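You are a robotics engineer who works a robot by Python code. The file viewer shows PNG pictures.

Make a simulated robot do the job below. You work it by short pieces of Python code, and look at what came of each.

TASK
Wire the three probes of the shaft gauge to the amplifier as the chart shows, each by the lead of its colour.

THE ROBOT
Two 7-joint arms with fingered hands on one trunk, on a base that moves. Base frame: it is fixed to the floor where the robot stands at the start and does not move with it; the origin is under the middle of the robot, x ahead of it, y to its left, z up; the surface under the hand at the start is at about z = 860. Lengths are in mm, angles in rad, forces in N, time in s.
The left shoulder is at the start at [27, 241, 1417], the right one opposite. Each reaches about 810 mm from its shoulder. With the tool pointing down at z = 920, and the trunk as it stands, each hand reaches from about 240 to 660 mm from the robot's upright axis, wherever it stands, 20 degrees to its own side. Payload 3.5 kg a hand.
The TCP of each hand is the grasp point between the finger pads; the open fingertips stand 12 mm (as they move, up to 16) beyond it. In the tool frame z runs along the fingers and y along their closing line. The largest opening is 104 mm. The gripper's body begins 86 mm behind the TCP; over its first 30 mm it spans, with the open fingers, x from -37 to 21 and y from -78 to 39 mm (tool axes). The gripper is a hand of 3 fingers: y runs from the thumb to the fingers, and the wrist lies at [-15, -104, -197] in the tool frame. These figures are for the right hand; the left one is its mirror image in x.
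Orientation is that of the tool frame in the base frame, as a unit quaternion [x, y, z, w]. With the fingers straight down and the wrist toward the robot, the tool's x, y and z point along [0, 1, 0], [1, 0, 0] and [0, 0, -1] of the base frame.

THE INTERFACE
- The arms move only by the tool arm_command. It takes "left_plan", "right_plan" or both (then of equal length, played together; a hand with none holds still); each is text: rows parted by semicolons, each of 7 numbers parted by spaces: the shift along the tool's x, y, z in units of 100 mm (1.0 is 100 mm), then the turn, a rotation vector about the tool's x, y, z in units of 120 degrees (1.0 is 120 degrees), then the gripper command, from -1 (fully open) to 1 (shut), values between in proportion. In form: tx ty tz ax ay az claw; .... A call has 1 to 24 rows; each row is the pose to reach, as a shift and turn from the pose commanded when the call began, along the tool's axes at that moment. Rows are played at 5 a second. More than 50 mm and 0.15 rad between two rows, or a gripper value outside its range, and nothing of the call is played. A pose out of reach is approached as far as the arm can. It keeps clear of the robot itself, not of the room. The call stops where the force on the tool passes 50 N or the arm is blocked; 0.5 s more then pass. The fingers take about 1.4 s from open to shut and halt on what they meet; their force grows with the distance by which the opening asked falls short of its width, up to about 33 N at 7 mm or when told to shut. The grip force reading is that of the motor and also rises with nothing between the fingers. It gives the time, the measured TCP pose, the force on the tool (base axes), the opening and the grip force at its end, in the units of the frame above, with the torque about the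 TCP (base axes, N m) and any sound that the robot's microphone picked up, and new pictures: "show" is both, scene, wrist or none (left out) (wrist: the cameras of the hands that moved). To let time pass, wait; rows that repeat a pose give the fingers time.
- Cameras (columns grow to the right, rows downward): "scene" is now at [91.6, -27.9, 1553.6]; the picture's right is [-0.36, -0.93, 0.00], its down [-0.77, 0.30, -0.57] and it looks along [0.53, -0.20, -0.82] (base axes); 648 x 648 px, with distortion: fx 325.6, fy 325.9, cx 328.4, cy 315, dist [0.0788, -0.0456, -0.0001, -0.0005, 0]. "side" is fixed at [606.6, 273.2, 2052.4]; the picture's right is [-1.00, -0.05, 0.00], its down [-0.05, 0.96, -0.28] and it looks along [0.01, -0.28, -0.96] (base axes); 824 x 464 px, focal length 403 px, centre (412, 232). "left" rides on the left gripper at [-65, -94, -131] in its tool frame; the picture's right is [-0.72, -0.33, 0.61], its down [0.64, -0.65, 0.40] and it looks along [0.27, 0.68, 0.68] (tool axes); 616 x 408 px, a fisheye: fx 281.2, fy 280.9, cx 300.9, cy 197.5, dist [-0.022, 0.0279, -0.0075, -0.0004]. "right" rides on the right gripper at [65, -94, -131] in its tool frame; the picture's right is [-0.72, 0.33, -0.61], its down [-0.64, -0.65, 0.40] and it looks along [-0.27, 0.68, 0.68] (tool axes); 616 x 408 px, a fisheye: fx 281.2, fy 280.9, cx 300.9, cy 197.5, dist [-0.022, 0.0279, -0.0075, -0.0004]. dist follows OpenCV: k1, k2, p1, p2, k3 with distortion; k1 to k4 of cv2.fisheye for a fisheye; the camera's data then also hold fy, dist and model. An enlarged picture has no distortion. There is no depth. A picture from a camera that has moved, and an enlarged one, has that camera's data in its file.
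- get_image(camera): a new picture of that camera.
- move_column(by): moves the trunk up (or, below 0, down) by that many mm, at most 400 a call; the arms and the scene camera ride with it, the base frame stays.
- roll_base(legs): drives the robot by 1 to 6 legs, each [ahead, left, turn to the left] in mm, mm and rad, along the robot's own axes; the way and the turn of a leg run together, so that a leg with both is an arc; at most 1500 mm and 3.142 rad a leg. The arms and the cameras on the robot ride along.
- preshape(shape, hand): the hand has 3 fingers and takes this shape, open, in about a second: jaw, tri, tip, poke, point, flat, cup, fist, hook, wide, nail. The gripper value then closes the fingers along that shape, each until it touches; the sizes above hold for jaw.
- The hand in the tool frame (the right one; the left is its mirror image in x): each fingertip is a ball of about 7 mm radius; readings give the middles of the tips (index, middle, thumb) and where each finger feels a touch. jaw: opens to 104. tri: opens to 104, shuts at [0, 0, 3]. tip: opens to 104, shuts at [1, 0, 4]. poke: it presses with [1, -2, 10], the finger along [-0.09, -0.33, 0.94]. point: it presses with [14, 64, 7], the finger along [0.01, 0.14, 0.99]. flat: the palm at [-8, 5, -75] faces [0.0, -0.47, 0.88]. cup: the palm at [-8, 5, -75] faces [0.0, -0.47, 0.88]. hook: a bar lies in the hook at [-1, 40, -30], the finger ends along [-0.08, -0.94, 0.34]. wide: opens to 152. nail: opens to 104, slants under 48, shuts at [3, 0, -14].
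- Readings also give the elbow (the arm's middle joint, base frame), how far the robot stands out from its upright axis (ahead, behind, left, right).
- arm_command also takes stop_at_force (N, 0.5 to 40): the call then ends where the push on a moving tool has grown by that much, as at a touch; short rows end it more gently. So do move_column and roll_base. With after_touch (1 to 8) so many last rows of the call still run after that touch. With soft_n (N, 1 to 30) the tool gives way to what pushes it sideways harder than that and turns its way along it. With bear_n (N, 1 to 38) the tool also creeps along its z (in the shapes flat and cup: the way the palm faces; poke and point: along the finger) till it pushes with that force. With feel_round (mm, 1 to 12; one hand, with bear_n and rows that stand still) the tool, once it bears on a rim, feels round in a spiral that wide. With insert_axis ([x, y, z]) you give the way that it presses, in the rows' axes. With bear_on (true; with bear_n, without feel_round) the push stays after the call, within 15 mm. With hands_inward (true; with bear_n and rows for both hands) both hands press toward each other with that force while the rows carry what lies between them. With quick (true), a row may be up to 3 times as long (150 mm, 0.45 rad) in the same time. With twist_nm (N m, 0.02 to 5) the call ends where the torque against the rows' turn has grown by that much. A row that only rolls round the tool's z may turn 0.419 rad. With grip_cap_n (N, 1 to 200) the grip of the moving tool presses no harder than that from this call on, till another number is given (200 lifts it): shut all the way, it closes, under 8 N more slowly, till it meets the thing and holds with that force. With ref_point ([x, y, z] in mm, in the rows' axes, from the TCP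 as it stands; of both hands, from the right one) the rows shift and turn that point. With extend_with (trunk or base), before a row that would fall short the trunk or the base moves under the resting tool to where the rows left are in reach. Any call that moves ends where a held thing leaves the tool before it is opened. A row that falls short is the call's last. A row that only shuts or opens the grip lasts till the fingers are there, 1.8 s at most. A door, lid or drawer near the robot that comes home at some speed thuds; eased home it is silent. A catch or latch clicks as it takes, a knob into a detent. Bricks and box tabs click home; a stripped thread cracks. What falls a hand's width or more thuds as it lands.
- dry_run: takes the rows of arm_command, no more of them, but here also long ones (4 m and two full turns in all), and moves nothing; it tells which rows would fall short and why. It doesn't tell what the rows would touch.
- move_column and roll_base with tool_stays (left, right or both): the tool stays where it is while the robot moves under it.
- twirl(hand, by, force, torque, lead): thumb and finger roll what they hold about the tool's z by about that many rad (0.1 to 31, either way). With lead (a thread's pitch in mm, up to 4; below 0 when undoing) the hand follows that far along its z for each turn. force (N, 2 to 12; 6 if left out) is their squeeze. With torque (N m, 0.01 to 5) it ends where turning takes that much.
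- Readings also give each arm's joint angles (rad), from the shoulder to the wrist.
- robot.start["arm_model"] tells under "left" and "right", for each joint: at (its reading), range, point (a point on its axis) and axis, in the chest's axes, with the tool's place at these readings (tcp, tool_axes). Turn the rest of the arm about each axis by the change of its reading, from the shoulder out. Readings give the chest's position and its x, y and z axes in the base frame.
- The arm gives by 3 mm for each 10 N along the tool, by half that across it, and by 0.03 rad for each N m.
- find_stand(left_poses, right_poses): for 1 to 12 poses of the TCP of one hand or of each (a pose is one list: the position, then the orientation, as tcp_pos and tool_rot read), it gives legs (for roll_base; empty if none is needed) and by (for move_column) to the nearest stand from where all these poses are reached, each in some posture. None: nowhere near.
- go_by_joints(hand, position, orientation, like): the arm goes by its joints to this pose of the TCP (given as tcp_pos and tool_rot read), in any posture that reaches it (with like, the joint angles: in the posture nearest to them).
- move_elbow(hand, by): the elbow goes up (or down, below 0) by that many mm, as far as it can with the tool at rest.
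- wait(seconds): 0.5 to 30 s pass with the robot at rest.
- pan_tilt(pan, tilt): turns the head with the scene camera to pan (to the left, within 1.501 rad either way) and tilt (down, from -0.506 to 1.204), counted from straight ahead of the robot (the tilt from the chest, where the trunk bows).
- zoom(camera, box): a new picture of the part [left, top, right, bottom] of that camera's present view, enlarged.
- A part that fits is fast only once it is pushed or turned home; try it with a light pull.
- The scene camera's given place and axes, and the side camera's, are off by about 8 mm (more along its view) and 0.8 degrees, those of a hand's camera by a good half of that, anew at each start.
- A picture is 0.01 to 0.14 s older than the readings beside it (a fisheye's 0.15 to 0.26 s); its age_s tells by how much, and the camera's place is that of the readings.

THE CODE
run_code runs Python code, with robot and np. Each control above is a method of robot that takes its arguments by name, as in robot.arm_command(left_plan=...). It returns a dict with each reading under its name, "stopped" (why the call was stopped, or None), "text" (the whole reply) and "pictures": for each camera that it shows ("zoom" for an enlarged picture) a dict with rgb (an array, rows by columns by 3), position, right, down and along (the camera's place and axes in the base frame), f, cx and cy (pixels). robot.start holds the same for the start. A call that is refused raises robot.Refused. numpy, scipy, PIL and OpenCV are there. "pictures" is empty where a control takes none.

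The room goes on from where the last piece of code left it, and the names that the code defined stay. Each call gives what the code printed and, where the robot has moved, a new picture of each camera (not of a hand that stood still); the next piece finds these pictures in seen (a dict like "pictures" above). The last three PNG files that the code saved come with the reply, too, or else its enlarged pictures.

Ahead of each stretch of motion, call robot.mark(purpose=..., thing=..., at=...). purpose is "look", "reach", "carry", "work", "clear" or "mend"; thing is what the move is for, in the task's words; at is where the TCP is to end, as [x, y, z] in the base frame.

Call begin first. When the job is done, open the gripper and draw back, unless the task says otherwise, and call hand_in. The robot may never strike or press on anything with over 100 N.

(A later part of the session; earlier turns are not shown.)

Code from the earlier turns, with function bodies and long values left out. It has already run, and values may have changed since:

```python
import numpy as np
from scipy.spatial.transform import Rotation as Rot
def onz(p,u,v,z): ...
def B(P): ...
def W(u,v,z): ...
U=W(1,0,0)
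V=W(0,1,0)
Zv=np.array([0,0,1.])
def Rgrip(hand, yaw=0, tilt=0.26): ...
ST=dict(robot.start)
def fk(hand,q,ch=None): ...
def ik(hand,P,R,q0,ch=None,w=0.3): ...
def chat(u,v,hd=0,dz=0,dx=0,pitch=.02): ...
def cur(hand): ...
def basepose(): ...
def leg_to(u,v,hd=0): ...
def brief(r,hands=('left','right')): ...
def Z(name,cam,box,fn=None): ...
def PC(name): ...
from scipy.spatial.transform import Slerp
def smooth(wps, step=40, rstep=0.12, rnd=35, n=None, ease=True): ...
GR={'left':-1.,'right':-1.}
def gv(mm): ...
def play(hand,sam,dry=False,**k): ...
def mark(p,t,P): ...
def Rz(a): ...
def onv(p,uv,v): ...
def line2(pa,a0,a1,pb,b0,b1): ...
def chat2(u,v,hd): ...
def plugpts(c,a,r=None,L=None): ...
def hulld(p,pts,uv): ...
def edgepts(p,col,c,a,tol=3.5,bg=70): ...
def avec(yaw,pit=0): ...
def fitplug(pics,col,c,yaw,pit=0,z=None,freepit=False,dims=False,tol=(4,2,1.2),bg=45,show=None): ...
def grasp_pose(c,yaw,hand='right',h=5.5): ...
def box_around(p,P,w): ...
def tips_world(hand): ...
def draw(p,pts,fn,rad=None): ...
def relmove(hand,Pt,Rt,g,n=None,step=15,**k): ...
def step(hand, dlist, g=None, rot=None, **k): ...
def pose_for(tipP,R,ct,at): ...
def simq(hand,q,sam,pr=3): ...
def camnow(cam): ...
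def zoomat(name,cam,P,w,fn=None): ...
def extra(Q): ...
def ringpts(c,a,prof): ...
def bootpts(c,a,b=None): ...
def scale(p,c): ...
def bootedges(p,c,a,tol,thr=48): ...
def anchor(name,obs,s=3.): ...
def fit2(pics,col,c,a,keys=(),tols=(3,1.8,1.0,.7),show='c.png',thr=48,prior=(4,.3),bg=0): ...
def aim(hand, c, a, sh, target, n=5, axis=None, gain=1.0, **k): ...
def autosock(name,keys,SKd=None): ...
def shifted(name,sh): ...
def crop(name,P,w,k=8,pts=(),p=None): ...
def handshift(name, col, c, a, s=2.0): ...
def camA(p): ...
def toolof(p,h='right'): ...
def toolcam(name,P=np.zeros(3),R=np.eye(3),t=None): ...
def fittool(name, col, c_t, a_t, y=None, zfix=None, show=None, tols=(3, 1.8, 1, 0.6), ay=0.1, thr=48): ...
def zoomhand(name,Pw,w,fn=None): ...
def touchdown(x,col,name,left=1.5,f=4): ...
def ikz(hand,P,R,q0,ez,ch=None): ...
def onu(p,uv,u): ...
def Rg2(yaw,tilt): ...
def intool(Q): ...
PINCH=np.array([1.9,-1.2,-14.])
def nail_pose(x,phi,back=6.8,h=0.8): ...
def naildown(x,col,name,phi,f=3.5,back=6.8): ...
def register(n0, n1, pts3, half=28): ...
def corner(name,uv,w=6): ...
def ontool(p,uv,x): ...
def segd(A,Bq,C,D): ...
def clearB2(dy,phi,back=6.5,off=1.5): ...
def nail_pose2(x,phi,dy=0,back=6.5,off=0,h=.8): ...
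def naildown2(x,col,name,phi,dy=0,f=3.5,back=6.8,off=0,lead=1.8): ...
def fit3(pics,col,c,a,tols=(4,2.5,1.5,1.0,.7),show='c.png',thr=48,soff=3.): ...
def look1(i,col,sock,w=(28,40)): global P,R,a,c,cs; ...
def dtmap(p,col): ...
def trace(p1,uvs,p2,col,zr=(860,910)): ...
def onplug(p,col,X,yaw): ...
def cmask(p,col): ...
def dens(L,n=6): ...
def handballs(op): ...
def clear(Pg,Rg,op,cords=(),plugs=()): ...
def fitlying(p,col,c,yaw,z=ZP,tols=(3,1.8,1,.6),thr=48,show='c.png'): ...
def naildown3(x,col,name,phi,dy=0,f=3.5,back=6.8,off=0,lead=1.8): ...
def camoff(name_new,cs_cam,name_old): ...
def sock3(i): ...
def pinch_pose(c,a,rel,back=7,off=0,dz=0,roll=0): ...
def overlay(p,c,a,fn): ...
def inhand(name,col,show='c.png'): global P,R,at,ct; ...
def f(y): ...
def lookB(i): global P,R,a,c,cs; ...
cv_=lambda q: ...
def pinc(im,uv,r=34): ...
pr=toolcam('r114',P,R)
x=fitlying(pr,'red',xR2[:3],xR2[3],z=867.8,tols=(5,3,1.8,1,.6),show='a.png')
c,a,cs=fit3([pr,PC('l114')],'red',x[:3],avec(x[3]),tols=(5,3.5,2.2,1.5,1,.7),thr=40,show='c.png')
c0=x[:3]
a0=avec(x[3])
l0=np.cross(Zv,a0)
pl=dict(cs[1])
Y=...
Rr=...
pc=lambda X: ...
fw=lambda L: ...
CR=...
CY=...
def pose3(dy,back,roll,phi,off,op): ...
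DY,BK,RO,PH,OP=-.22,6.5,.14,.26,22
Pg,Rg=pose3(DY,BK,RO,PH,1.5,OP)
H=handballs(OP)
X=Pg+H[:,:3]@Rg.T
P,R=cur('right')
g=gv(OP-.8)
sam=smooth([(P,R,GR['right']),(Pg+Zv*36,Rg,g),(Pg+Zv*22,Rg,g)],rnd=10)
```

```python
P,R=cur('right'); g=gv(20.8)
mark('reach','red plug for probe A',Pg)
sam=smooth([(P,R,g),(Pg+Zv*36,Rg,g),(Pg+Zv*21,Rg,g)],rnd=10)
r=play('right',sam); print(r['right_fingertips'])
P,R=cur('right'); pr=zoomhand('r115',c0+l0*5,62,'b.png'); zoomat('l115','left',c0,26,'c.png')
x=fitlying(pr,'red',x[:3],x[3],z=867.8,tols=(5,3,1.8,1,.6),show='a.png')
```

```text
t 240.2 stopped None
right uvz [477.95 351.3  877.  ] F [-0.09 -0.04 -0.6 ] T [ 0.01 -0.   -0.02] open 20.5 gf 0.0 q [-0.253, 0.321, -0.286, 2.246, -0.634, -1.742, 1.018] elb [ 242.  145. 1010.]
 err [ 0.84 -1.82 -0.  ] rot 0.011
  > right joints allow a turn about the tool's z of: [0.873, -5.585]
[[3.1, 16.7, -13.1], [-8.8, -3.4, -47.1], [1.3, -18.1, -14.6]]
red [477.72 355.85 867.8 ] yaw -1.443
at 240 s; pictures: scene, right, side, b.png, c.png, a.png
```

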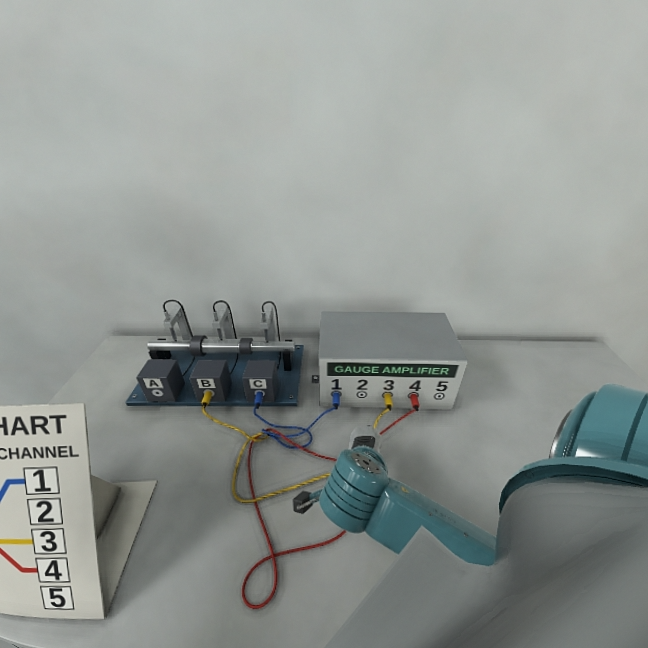

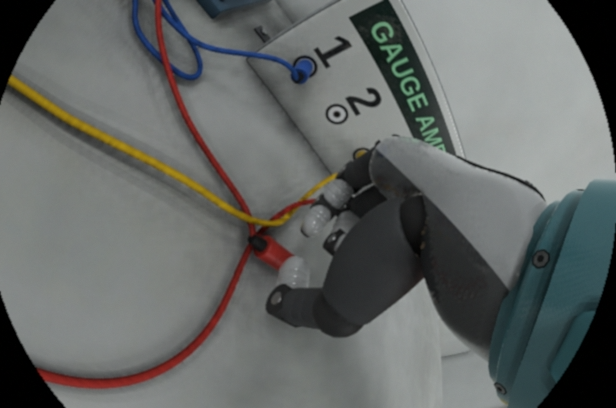

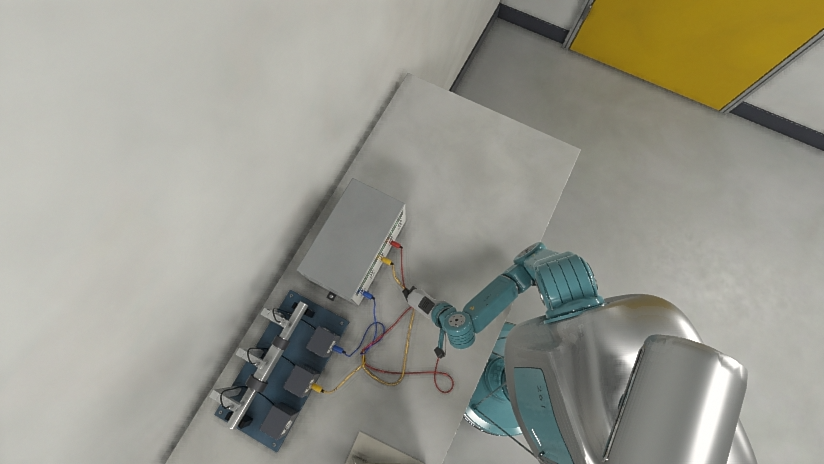

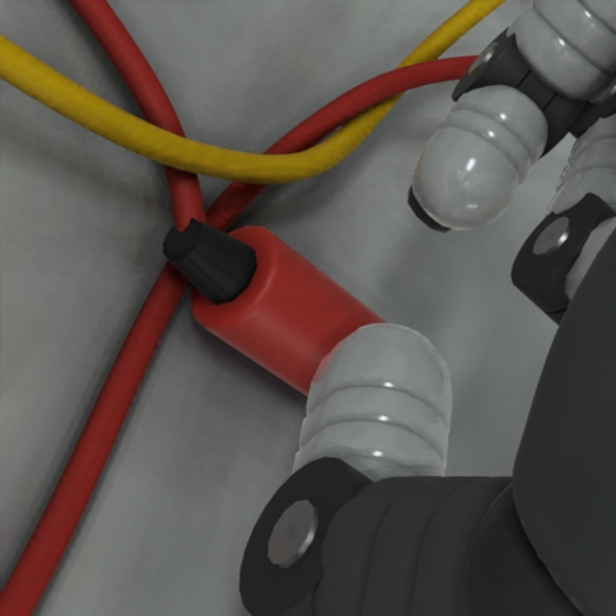

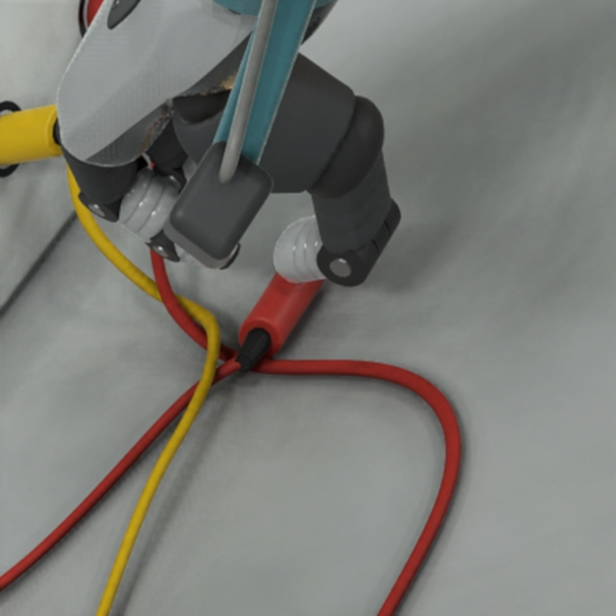

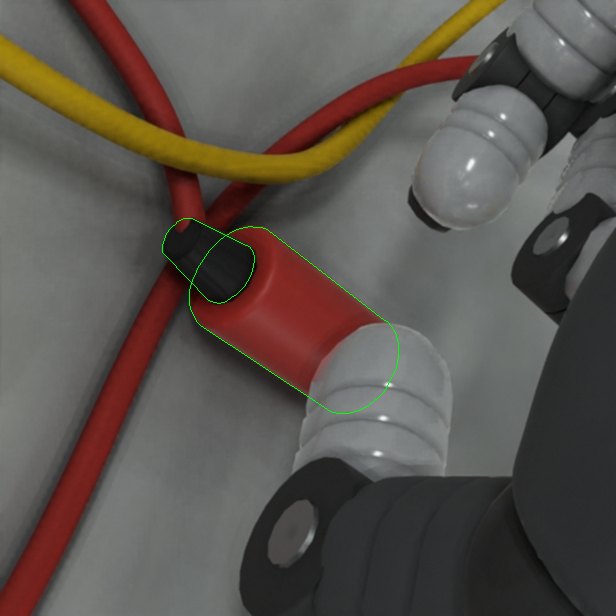

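```python
c0=x[:3].copy(); a0=avec(x[3]); l0=np.cross(Zv,a0)
P,R=cur('right'); ft=np.array(ST['right_fingertips'])[[0,2]]; mid=ft.mean(0)
Pg=c0-a0*6.3-l0*.8-R@mid; tw=Pg+ft@R.T; Pg=Pg+Zv*(868-tw[:,2].min()); tw=Pg+ft@R.T; print(B(Pg),pc(tw))
d=Pg-P; dh=d-Zv*d[2]; g=GR['right']
sam=[(P+dh*min(1,k*1.8)+Zv*d[2]*k,R,g) for k in(.25,.55,.85,1.)]+[(Pg-Zv*k,R,g) for k in(1.2,2.4,3.6,4.8)]
r=play('right',sam,stop_at_force=3.5); print(r['right_fingertips'],r.get('right_touch'))
P,R=cur('right'); Z('r116','right',[245,195,365,315],'b.png'); p=toolcam('r116',P,R); tw=tips_world('right')[[0,2]]; zoomat('l116','left',c0,26,'c.png')
x2=fitlying(p,'red',x[:3],x[3],z=tw[:,2].min()-8+7.6,tols=(5,3,1.8,1,.6),show='a.png'); a2=avec(x2[3])
print('tips along',(tw-x2[:3])@a2,'left',(tw-x2[:3])@np.cross(Zv,a2),'z',tw[:,2],'plug in tool',R.T@(x2[:3]-P),R.T@a2)
```

```text
[478.07 356.11 856.93] [[ -3.1  16.3 871.1]
 [ -9.5 -17.9 868. ]]
t 242.2 stopped stopped in row 7 (right hand): the force on the tool changed by as much as was asked; the commanded pose now lies on the row's line, as far along as the tool got
right uvz [475.67 358.3  857.9 ] F [ 0.44 -0.46  2.  ] T [0.01 0.   0.05] open 20.4 gf 0.1 q [-0.25, 0.304, -0.302, 2.173, -0.649, -1.689, 1.058] elb [ 238.  151. 1007.]
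 err [-2.4   2.19  5.77] rot 0.003
  > right joints allow a turn about the tool's z of: [0.873, -5.411]
  > stopped in row 7 (right hand): the force on the tool changed by as much as was asked; the commanded pose now lies on the row's line, as far along as the tool got
[[1.9, 18.1, -13.3], [-8.8, -3.4, -47.1], [1.3, -18.1, -14.6]] [None, None, [6.8, -22.3, -8.5]]
red [478.07 356.11 868.54] yaw -1.417
tips along [ -3.63 -12.3 ] left [ 14.9  -20.07] z [872.73 868.94] plug in tool [-4.5   4.1  -9.31] [-0.93  0.24  0.28]
at 242 s; pictures: scene, right, side, b.png, c.png, a.png
```

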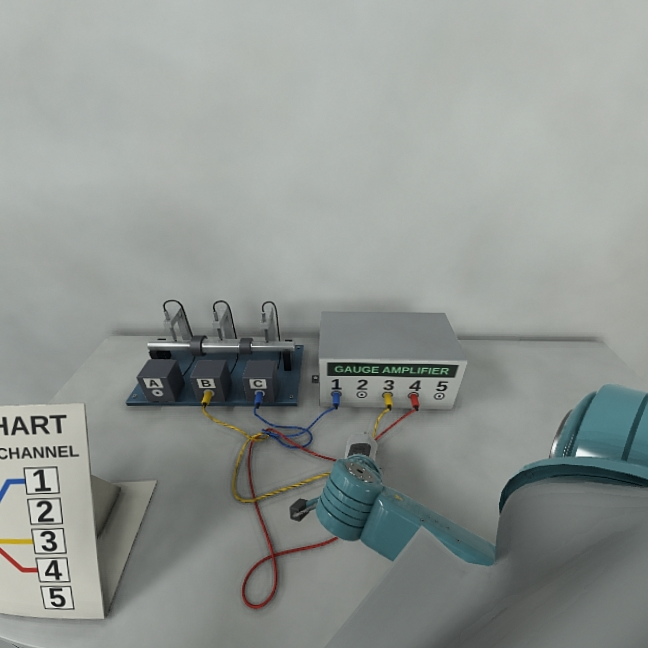

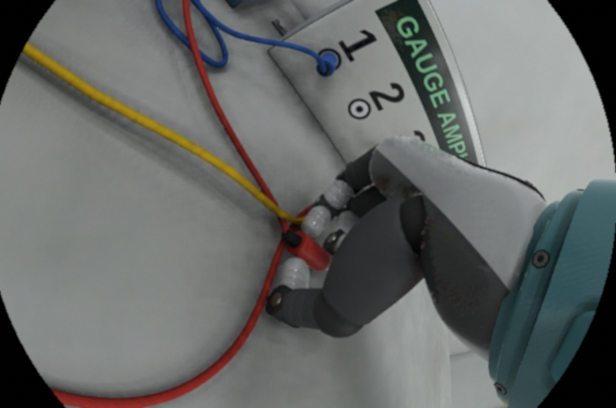

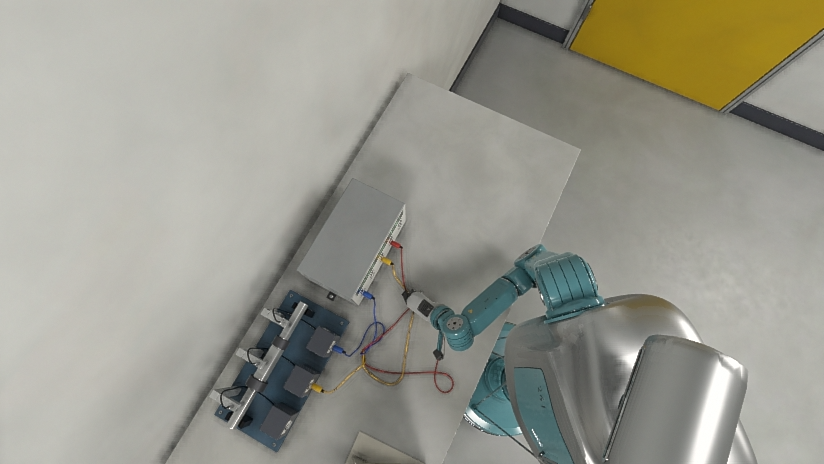

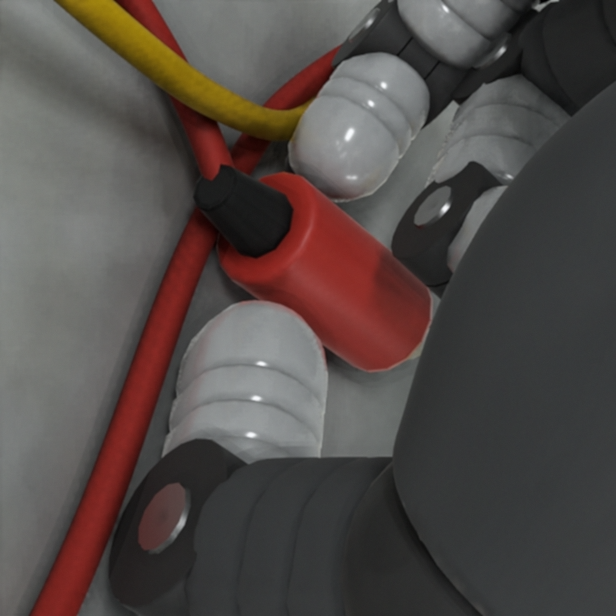

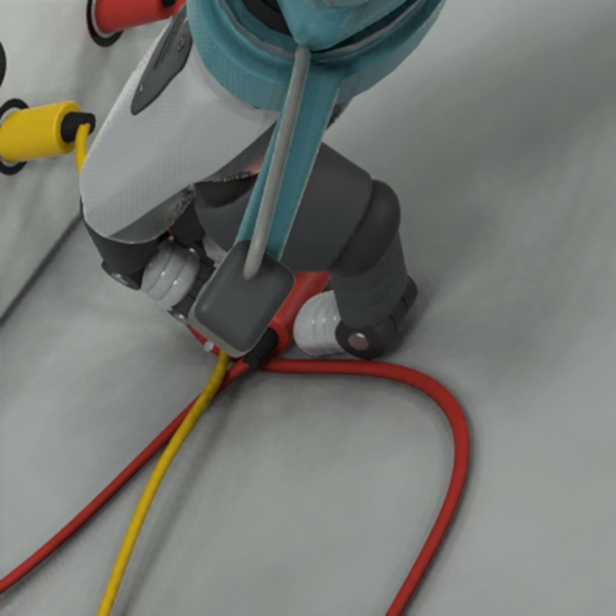

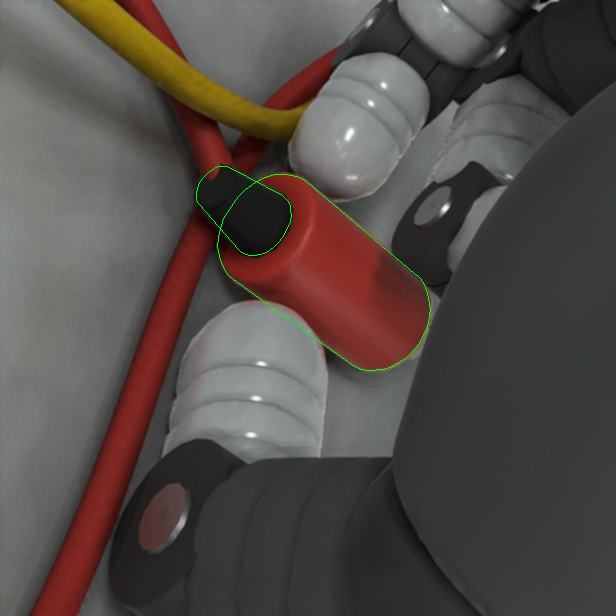

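```python
P,R=cur('right'); tw=tips_world('right')[[0,2]]; g=GR['right']
ah=-R[:,0]*[1,1,0]; ah/=np.linalg.norm(ah)
def adj(f):
    R1=Rot.from_rotvec(-ah*.08*f).as_matrix(); P1=tw[1]+R1@(P-tw[1]); ti=tw[1]+R1@(tw[0]-tw[1])
    R2=Rot.from_rotvec(Zv*.12*f).as_matrix(); return ti+R2@(P1-ti)-a2*.5*f+np.cross(Zv,a2)*.8*f,R2@R1@R
Pn,Rn=adj(1); print((Pn+np.array(ST['right_fingertips'])[[0,2]]@Rn.T-x2[:3])@np.c_[a2,np.cross(Zv,a2),Zv])
mark('reach','red plug for probe A',Pn)
r=play('right',[(*adj(.5),g),(Pn,Rn,g),(Pn,Rn,g),(Pn,Rn,1)],grip_cap_n=5,bear_n=3)
print(r['right_fingertips'],r.get('right_touch'))
P,R=cur('right'); ct=R.T@(x2[:3]-P); at=R.T@a2; inhand('r117','red',show='a.png'); zoomat('l117','left',c0,26,'c.png'); print(B(P+R@ct),tips_world('right')[[0,2],2])
```

```text
[[ -4.08  15.88   1.31]
 [ -8.53 -20.06   0.4 ]]
t 244.1 stopped None
right uvz [477.24 354.95 858.  ] F [ 1.46 -2.19  2.  ] T [ 0.01 -0.03 -0.03] open 11.1 gf 5.4 q [-0.274, 0.363, -0.26, 2.22, -0.506, -1.642, 0.963] elb [ 246.  136. 1016.]
 err [ 1.24 -2.    1.67] rot 0.005
  > right joints allow a turn about the tool's z of: [1.047, -5.061]
[[2.7, 11.5, -13.4], [-9.1, -3.0, -51.2], [2.4, -13.7, -16.0]] [[2.0, 7.5, -10.9], None, [3.8, -7.9, -13.3]]
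r117 centre [  0.3   -0.91 -12.96] axis [-0.95  0.12  0.28]
pinch along -2.7 off axis [-0.28  0.13 -1.01]
[475.39 358.5  870.36] [871.03 871.88]
at 244 s; pictures: scene, right, side, a.png, c.png
```

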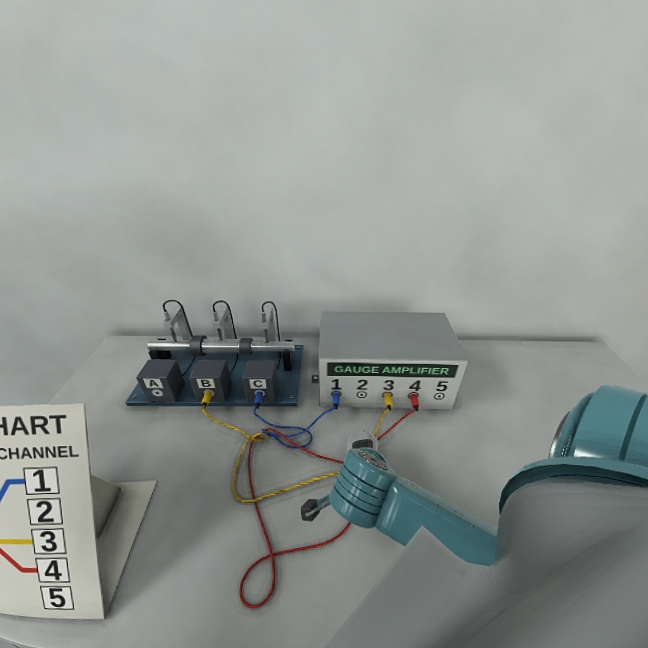

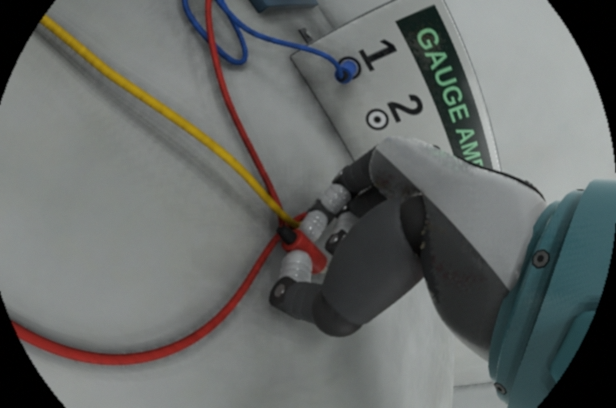

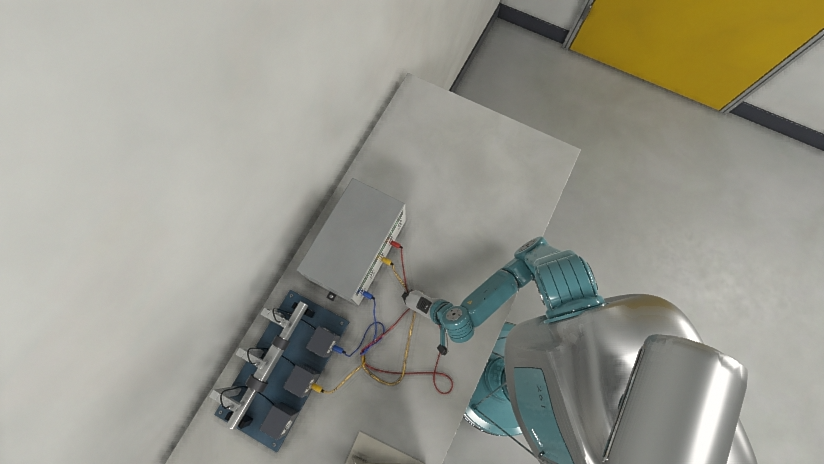

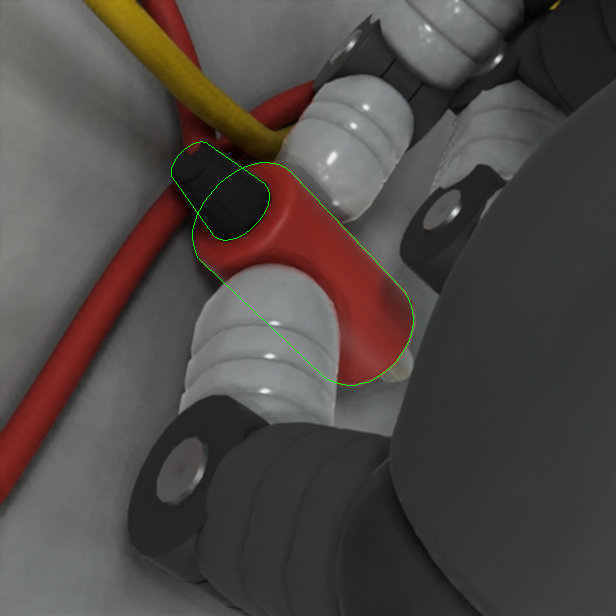

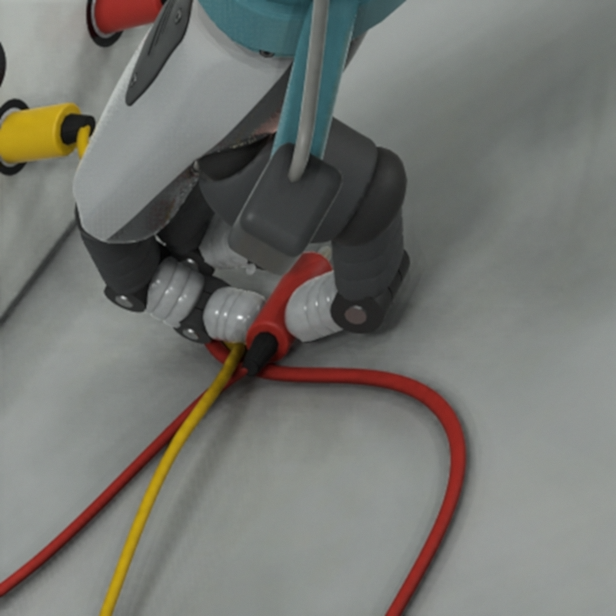

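```python
P,R=cur('right')
mark('carry','red plug for probe A',P+Zv*32)
r=step('right',[Zv*.5,Zv*4,Zv*11+V*1,Zv*19+V*3,Zv*27+V*6,Zv*32+V*8],g=1,grip_cap_n=22)
print(r['right_fingertips'],r.get('right_touch'))
inhand('r118','red',show='a.png'); zoomat('l118','left',c0+Zv*20,40,'c.png');
```

```text
t 245.8 stopped None
right uvz [477.2  365.19 887.6 ] F [-0.01 -0.45 -0.6 ] T [-0.01 -0.   -0.01] open 8.1 gf 21.9 q [-0.225, 0.349, -0.262, 2.299, -0.504, -1.747, 0.888] elb [ 254.  147. 1011.]
 err [-0.05  2.25 -2.4 ] rot 0.002
  > right joints allow a turn about the tool's z of: [0.873, -5.061]
[[2.7, 11.5, -13.4], [-9.2, -2.4, -57.9], [2.8, -11.4, -14.8]] [[1.3, 6.9, -8.7], None, [1.1, -6.9, -10.0]]
r118 centre [ -0.98   0.22 -11.56] axis [-0.99  0.01  0.14]
pinch along -4.0 off axis [-0.28 -0.14 -1.99]
at 246 s; pictures: scene, right, side, a.png, c.png
```

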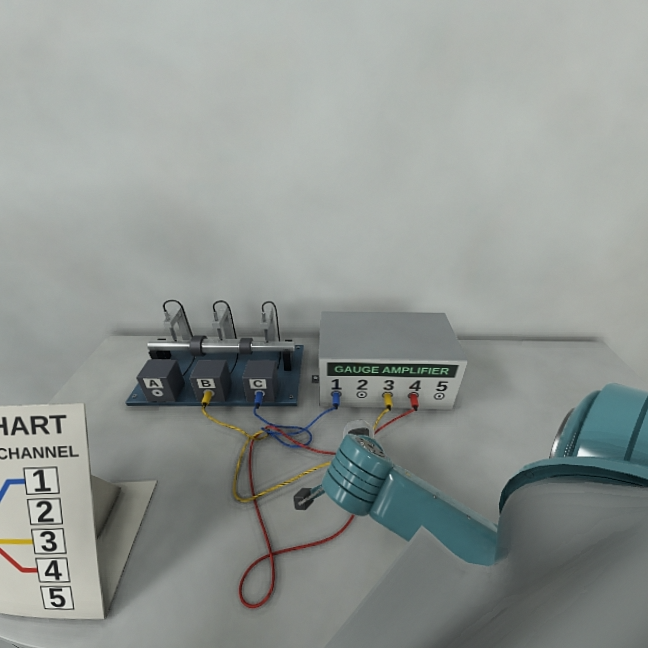

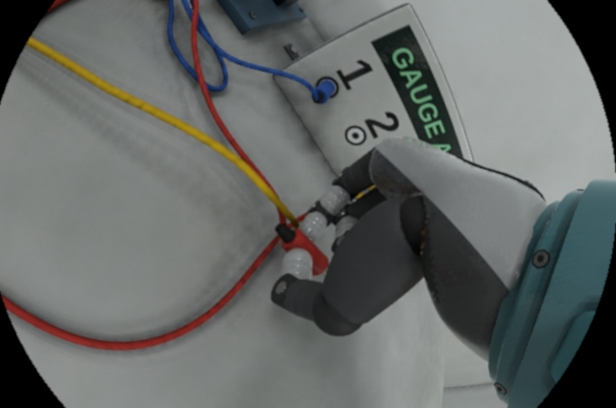

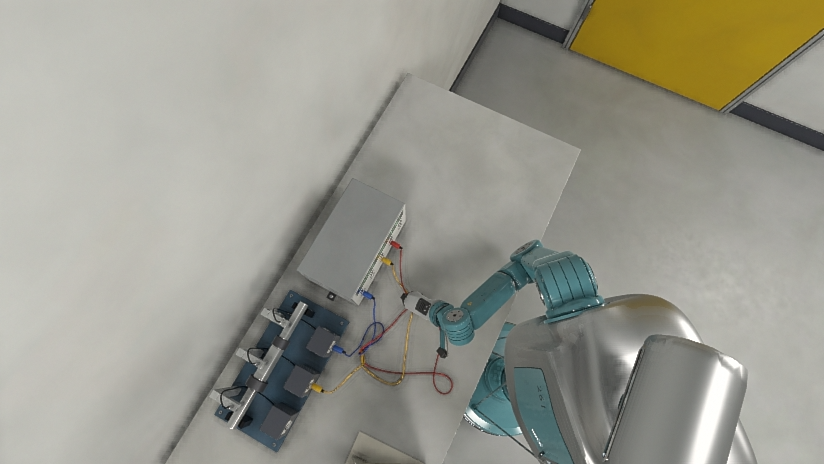

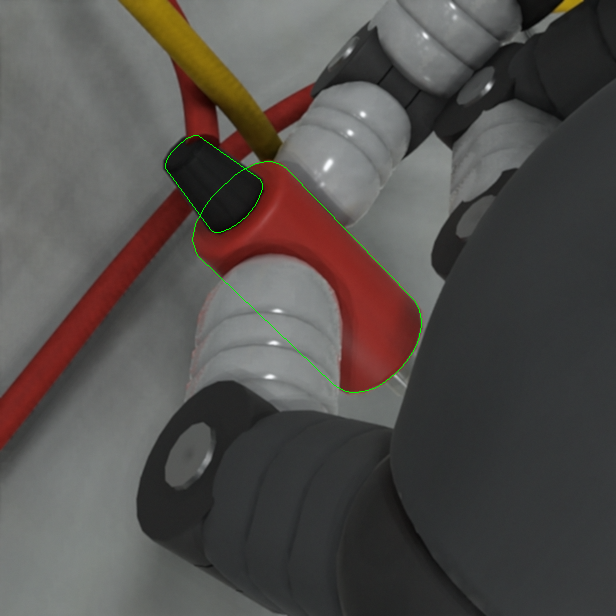

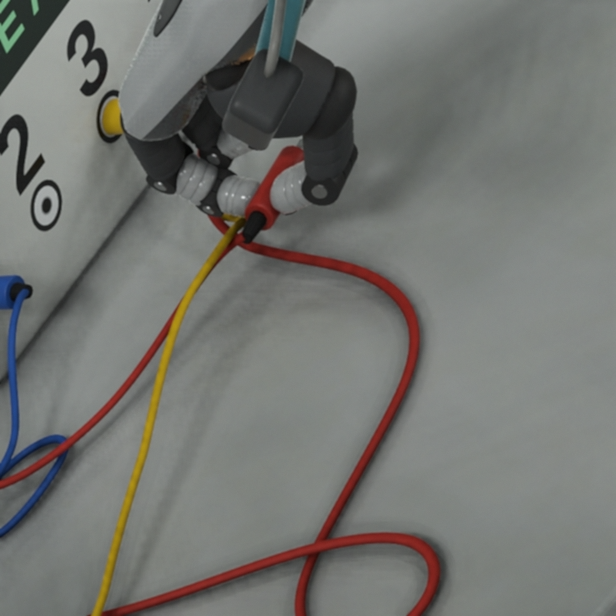

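```python
P,R=cur('right'); zoomat('l119','left',P+R@ct+V*10,14,'a.png'); zoomat('s119','scene',W(520,560,870),70,'b.png')
# reach study for A
SA=W(627,806,904.5)
for vb in (500,530,560):
  ch=chat(30,vb,.75,-126,dx=17,pitch=.068)
  for lean in (.3,.5):
    Rg=Rgrip('right',0,lean); Pg=SA-U*19-Rg@PINCH
    q,e=ik('right',Pg,Rg,np.array([0.81,0.27,-0.54,1.06,0.71,-0.99,-0.65]),ch); print(vb,lean,q,round(e,1),B(fk('right',q,ch)[2][3]).round())
print(B(ST['chest position']),B(chat(32.8,402.7,.75,-126,dx=17,pitch=.068)[0]))
```

```text
500 0.3 [ 0.82  0.24 -0.56  1.05  0.63 -0.94 -0.61] 0.0 [ 427.  463. 1090.]
500 0.5 [ 0.74  0.24 -0.59  1.18  0.37 -0.88 -0.52] 0.0 [ 413.  451. 1072.]
530 0.3 [ 0.74  0.32 -0.54  1.19  0.64 -0.98 -0.6 ] 0.0 [ 428.  462. 1078.]
530 0.5 [ 0.66  0.32 -0.56  1.32  0.39 -0.92 -0.52] 0.0 [ 414.  451. 1062.]
560 0.3 [ 0.67  0.4  -0.51  1.32  0.67 -1.01 -0.59] 0.0 [ 429.  462. 1070.]
560 0.5 [ 0.59  0.39 -0.53  1.43  0.42 -0.94 -0.53] 0.0 [ 414.  451. 1055.]
[  51.26  418.7  1293.8 ] [  50.21  418.92 1291.  ]
at 246 s; pictures: a.png, b.png
```

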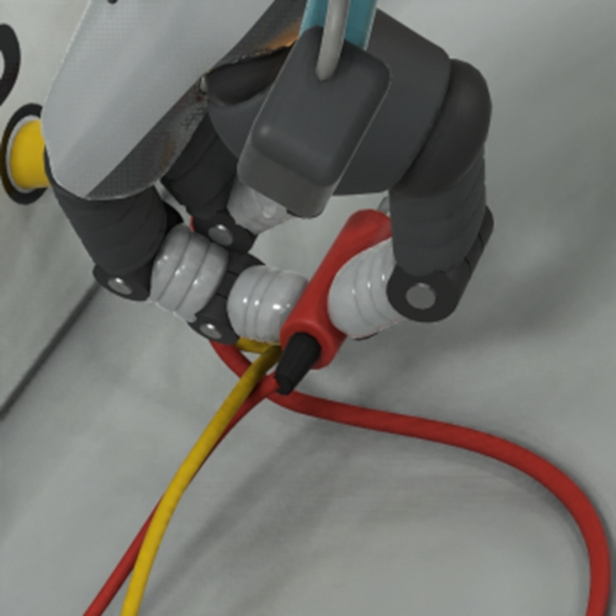

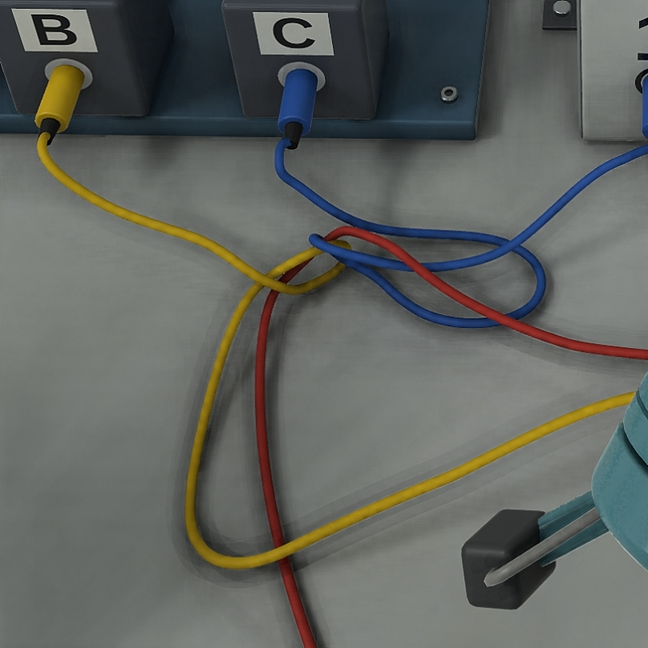

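```python
P,R=cur('right'); pr=toolcam('r118',P,R)
c,a,cs=fit3([pr,PC('l119')],'red',P+R@ct,R@at,tols=(5,3.5,2.2,1.5,1,.7),thr=40,show='c.png')
pl=dict(cs[1])
Y=trace(pr,[(150,20),(185,55),(215,88),(243,118),(268,146)],pl,'yellow',zr=(870,905))
print(((Y-P)@R).round(1)); print(R.T@(c-P))
Rr=trace(pr,[(190,60),(200,115),(265,125),(300,103),(150,240),(100,300)],pl,'red',zr=(862,900)); print(((Rr-P)@R).round(1))
Z('r119','right',[275,205,325,255],'a.png');
```

```text
red centre [475.86 367.85 899.62] yaw -1.539 pitch 0.109 tip [476.6  344.7  902.15] offsets [-1.79  1.51]
yellow (np.int64(157), np.int64(16)) [486.7 403.3 896.5] 7.7
yellow (np.int64(185), np.int64(47)) [486.7 398.1 897. ] 7.5
yellow (np.int64(218), np.int64(83)) [490.4 389.5 894.5] 7.5
yellow (np.int64(246), np.int64(115)) [490.7 383.5 894.8] 7.0
yellow (np.int64(263), np.int64(139)) [486.7 382.  898. ] 7.8
[[ 34.5  11.  -17.6]
 [ 29.3  11.  -16.7]
 [ 21.6  14.3 -11.8]
 [ 15.7  14.4 -10.5]
 [ 13.5  10.6 -13.6]]
[ -0.48  -0.44 -12.37]
red (np.int64(190), np.int64(60)) [503.7 386.2 881.5] 1.9
red (np.int64(201), np.int64(119)) [484.9 388.6 893.5] 6.8
red (np.int64(273), np.int64(117)) [534.4 352.  862. ] 0.0
red (np.int64(293), np.int64(107)) [512.9 367.5 884. ] 6.9
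red (np.int64(146), np.int64(243)) [482.7 373.4 873.8] 9.9
red (np.int64(98), np.int64(301)) [470.8 375.6 873. ] 10.0
[[ 21.6  26.6   2.5]
 [ 21.1   8.7 -11.1]
 [ -6.6  54.9  32.2]
 [  2.9  35.5   5.5]
 [ 11.4   4.7  11.7]
 [ 13.9  -7.1  11. ]]
at 246 s; pictures: c.png, a.png
```

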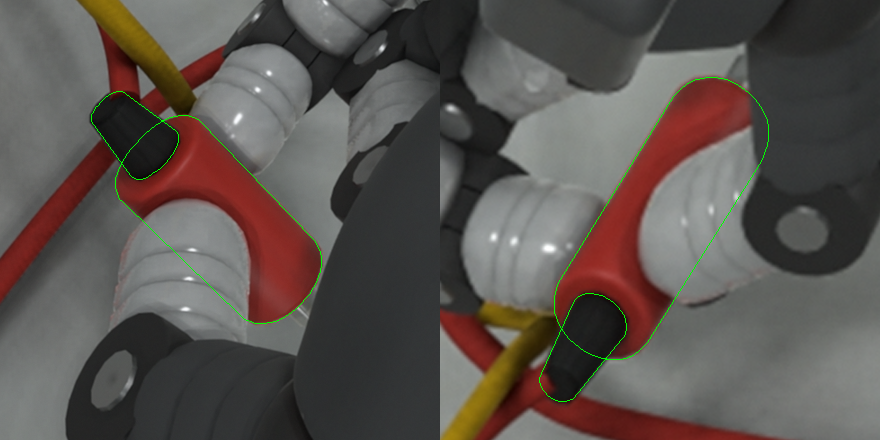

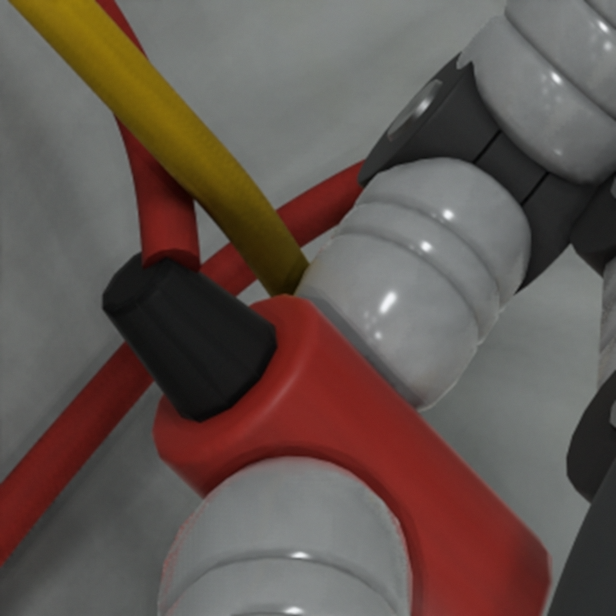

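```python
P,R=cur('right'); R1=Rgrip('right',-.75,.3); P1=W(452,475,905)
mark('carry','red plug for probe A',W(590,806,893))
sam=smooth([(P,R,1),(P+Zv*14+V*18-U*8,Slerp([0,1],Rot.from_matrix([R,R1]))(.15).as_matrix(),1),(P1,R1,1)],step=22,rstep=.11,rnd=15)
print(len(sam)); simq('right',np.array(ST['right_joint angles']),sam,pr=3)
r=play('right',sam); print(r['right_fingertips'],r.get('right_touch'))
inhand('r120','red',show='a.png'); P,R=cur('right'); zoomat('l120','left',W(490,470,880),70,'c.png');
```

```text
10
    [475. 371. 892.] [-0.22  0.35 -0.28  2.32 -0.51 -1.75  0.87] 0.0 [ 255.  148. 1011.]
    [464. 409. 903.] [-0.16  0.4  -0.38  2.35 -0.43 -1.71  0.72] 0.0 [ 274.  151. 1012.]
    [457. 449. 904.] [-0.09  0.45 -0.45  2.34 -0.3  -1.62  0.56] 0.0 [ 298.  156. 1015.]
    [452. 475. 905.] [-0.03  0.48 -0.5   2.32 -0.19 -1.56  0.45] 0.0 [ 315.  163. 1017.]
t 248.2 stopped None
right uvz [452.74 474.54 906.5 ] F [ 0.37  0.62 -0.5 ] T [ 0.04 -0.02  0.  ] open 8.1 gf 21.9 q [-0.024, 0.476, -0.49, 2.32, -0.185, -1.559, 0.442] elb [ 315.  163. 1016.]
 err [ 0.74 -0.46  1.5 ] rot 0.003
  > right joints allow a turn about the tool's z of: [1.222, -4.538]
[[2.7, 11.5, -13.4], [-9.2, -2.4, -57.9], [2.8, -11.4, -14.8]] [[1.8, 7.3, -9.9], None, [0.7, -7.1, -10.2]]
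r120 centre [ -0.94   0.23 -11.64] axis [-0.99  0.01  0.13]
pinch along -4.0 off axis [-0.26 -0.14 -1.93]
at 248 s; pictures: scene, right, side, a.png, c.png
```

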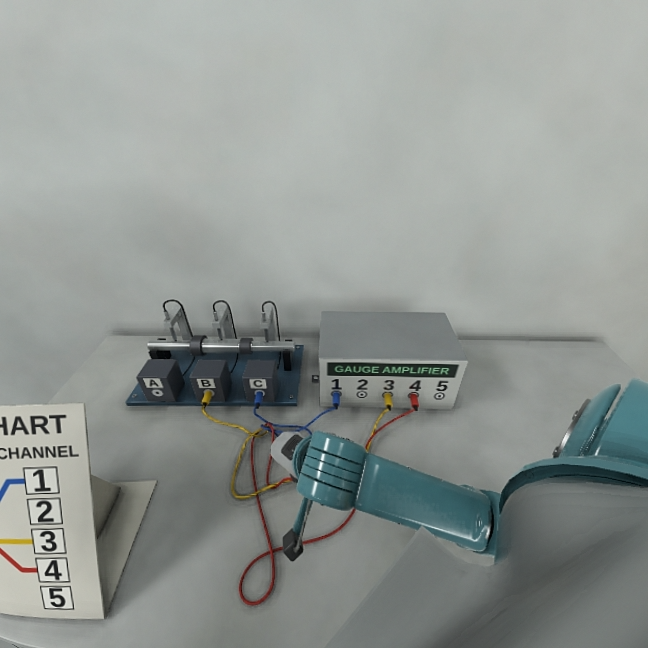

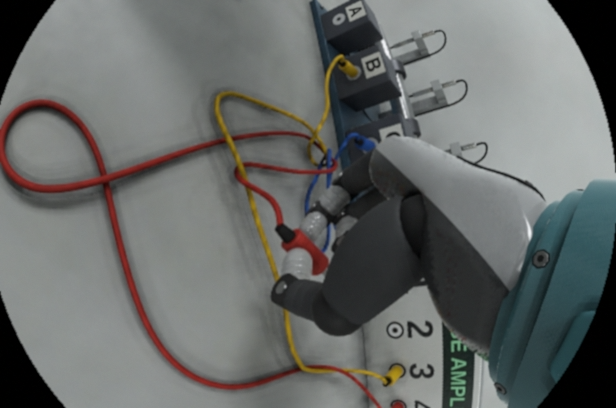

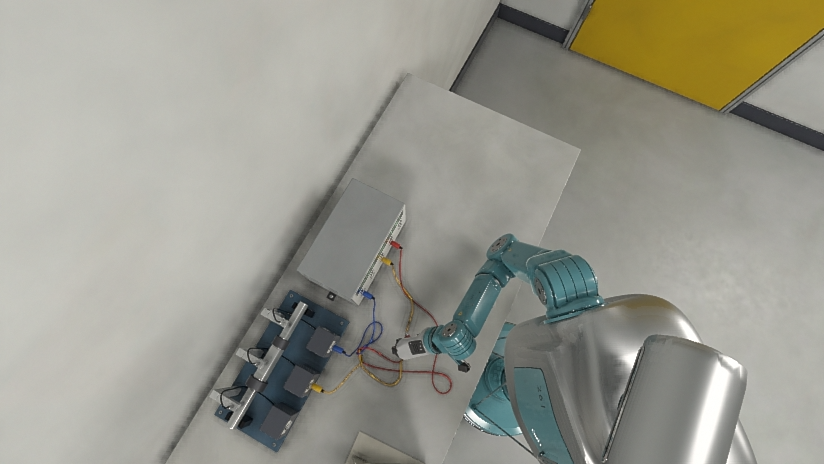

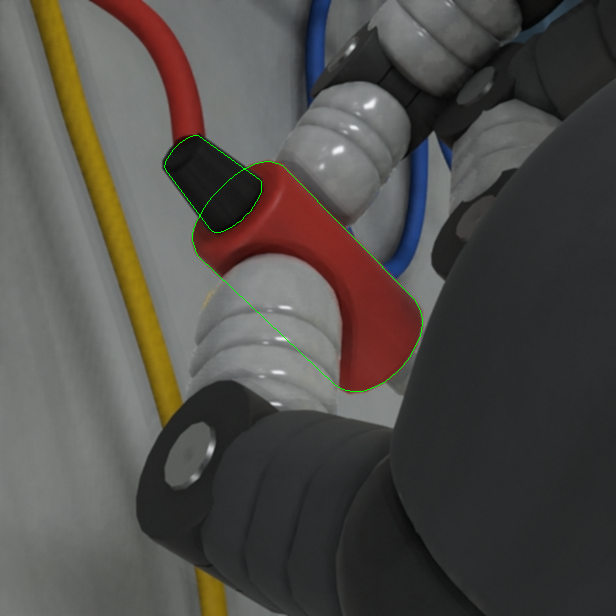

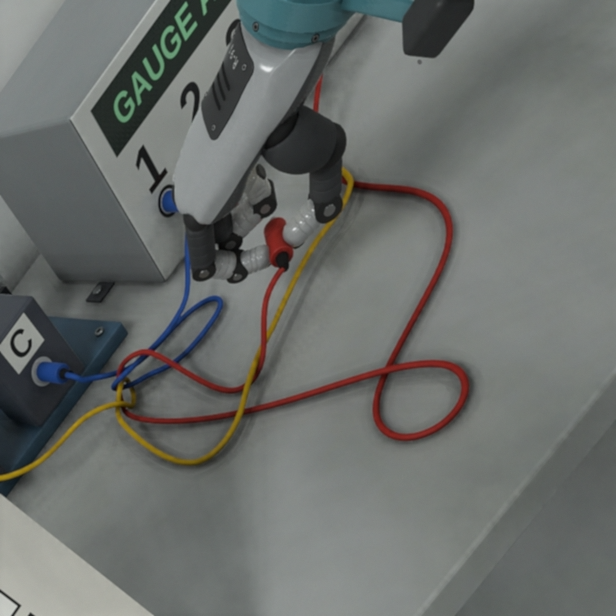

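```python
lg=leg_to(30,528,.75); print(lg)
r=robot.roll_base(legs=[lg]); brief(r); print(basepose())
inhand('r121','red',show='a.png'); P,R=cur('right'); zoomat('s121','scene',W(500,640,880),70,'c.png');
```

```text
[83.1342241959199, 93.23215046031125, -0.001704487215948125]
t 249.9 stopped None
left uvz [  87.05  977.11 1119.2 ] F [ 0.03 -0.54  0.4 ] T [ 0.05  0.01 -0.02] open 47.7 gf 0.0 q [0.473, 1.625, -0.344, 2.258, 1.887, -0.976, -0.403] elb [-289.  967. 1308.]
right uvz [450.56 597.39 905.8 ] F [-0.41 -0.3   0.9 ] T [-0.    0.01 -0.01] open 8.1 gf 21.8 q [-0.026, 0.478, -0.489, 2.32, -0.185, -1.559, 0.443] elb [ 314.  286. 1016.]
(np.float64(33.718012498995904), np.float64(525.3147491105857), np.float64(0.7477044872159482))
r121 centre [ -0.91   0.22 -11.63] axis [-0.99  0.01  0.13]
pinch along -4.0 off axis [-0.26 -0.14 -1.95]
at 250 s; pictures: scene, right, left, side, a.png, c.png
```

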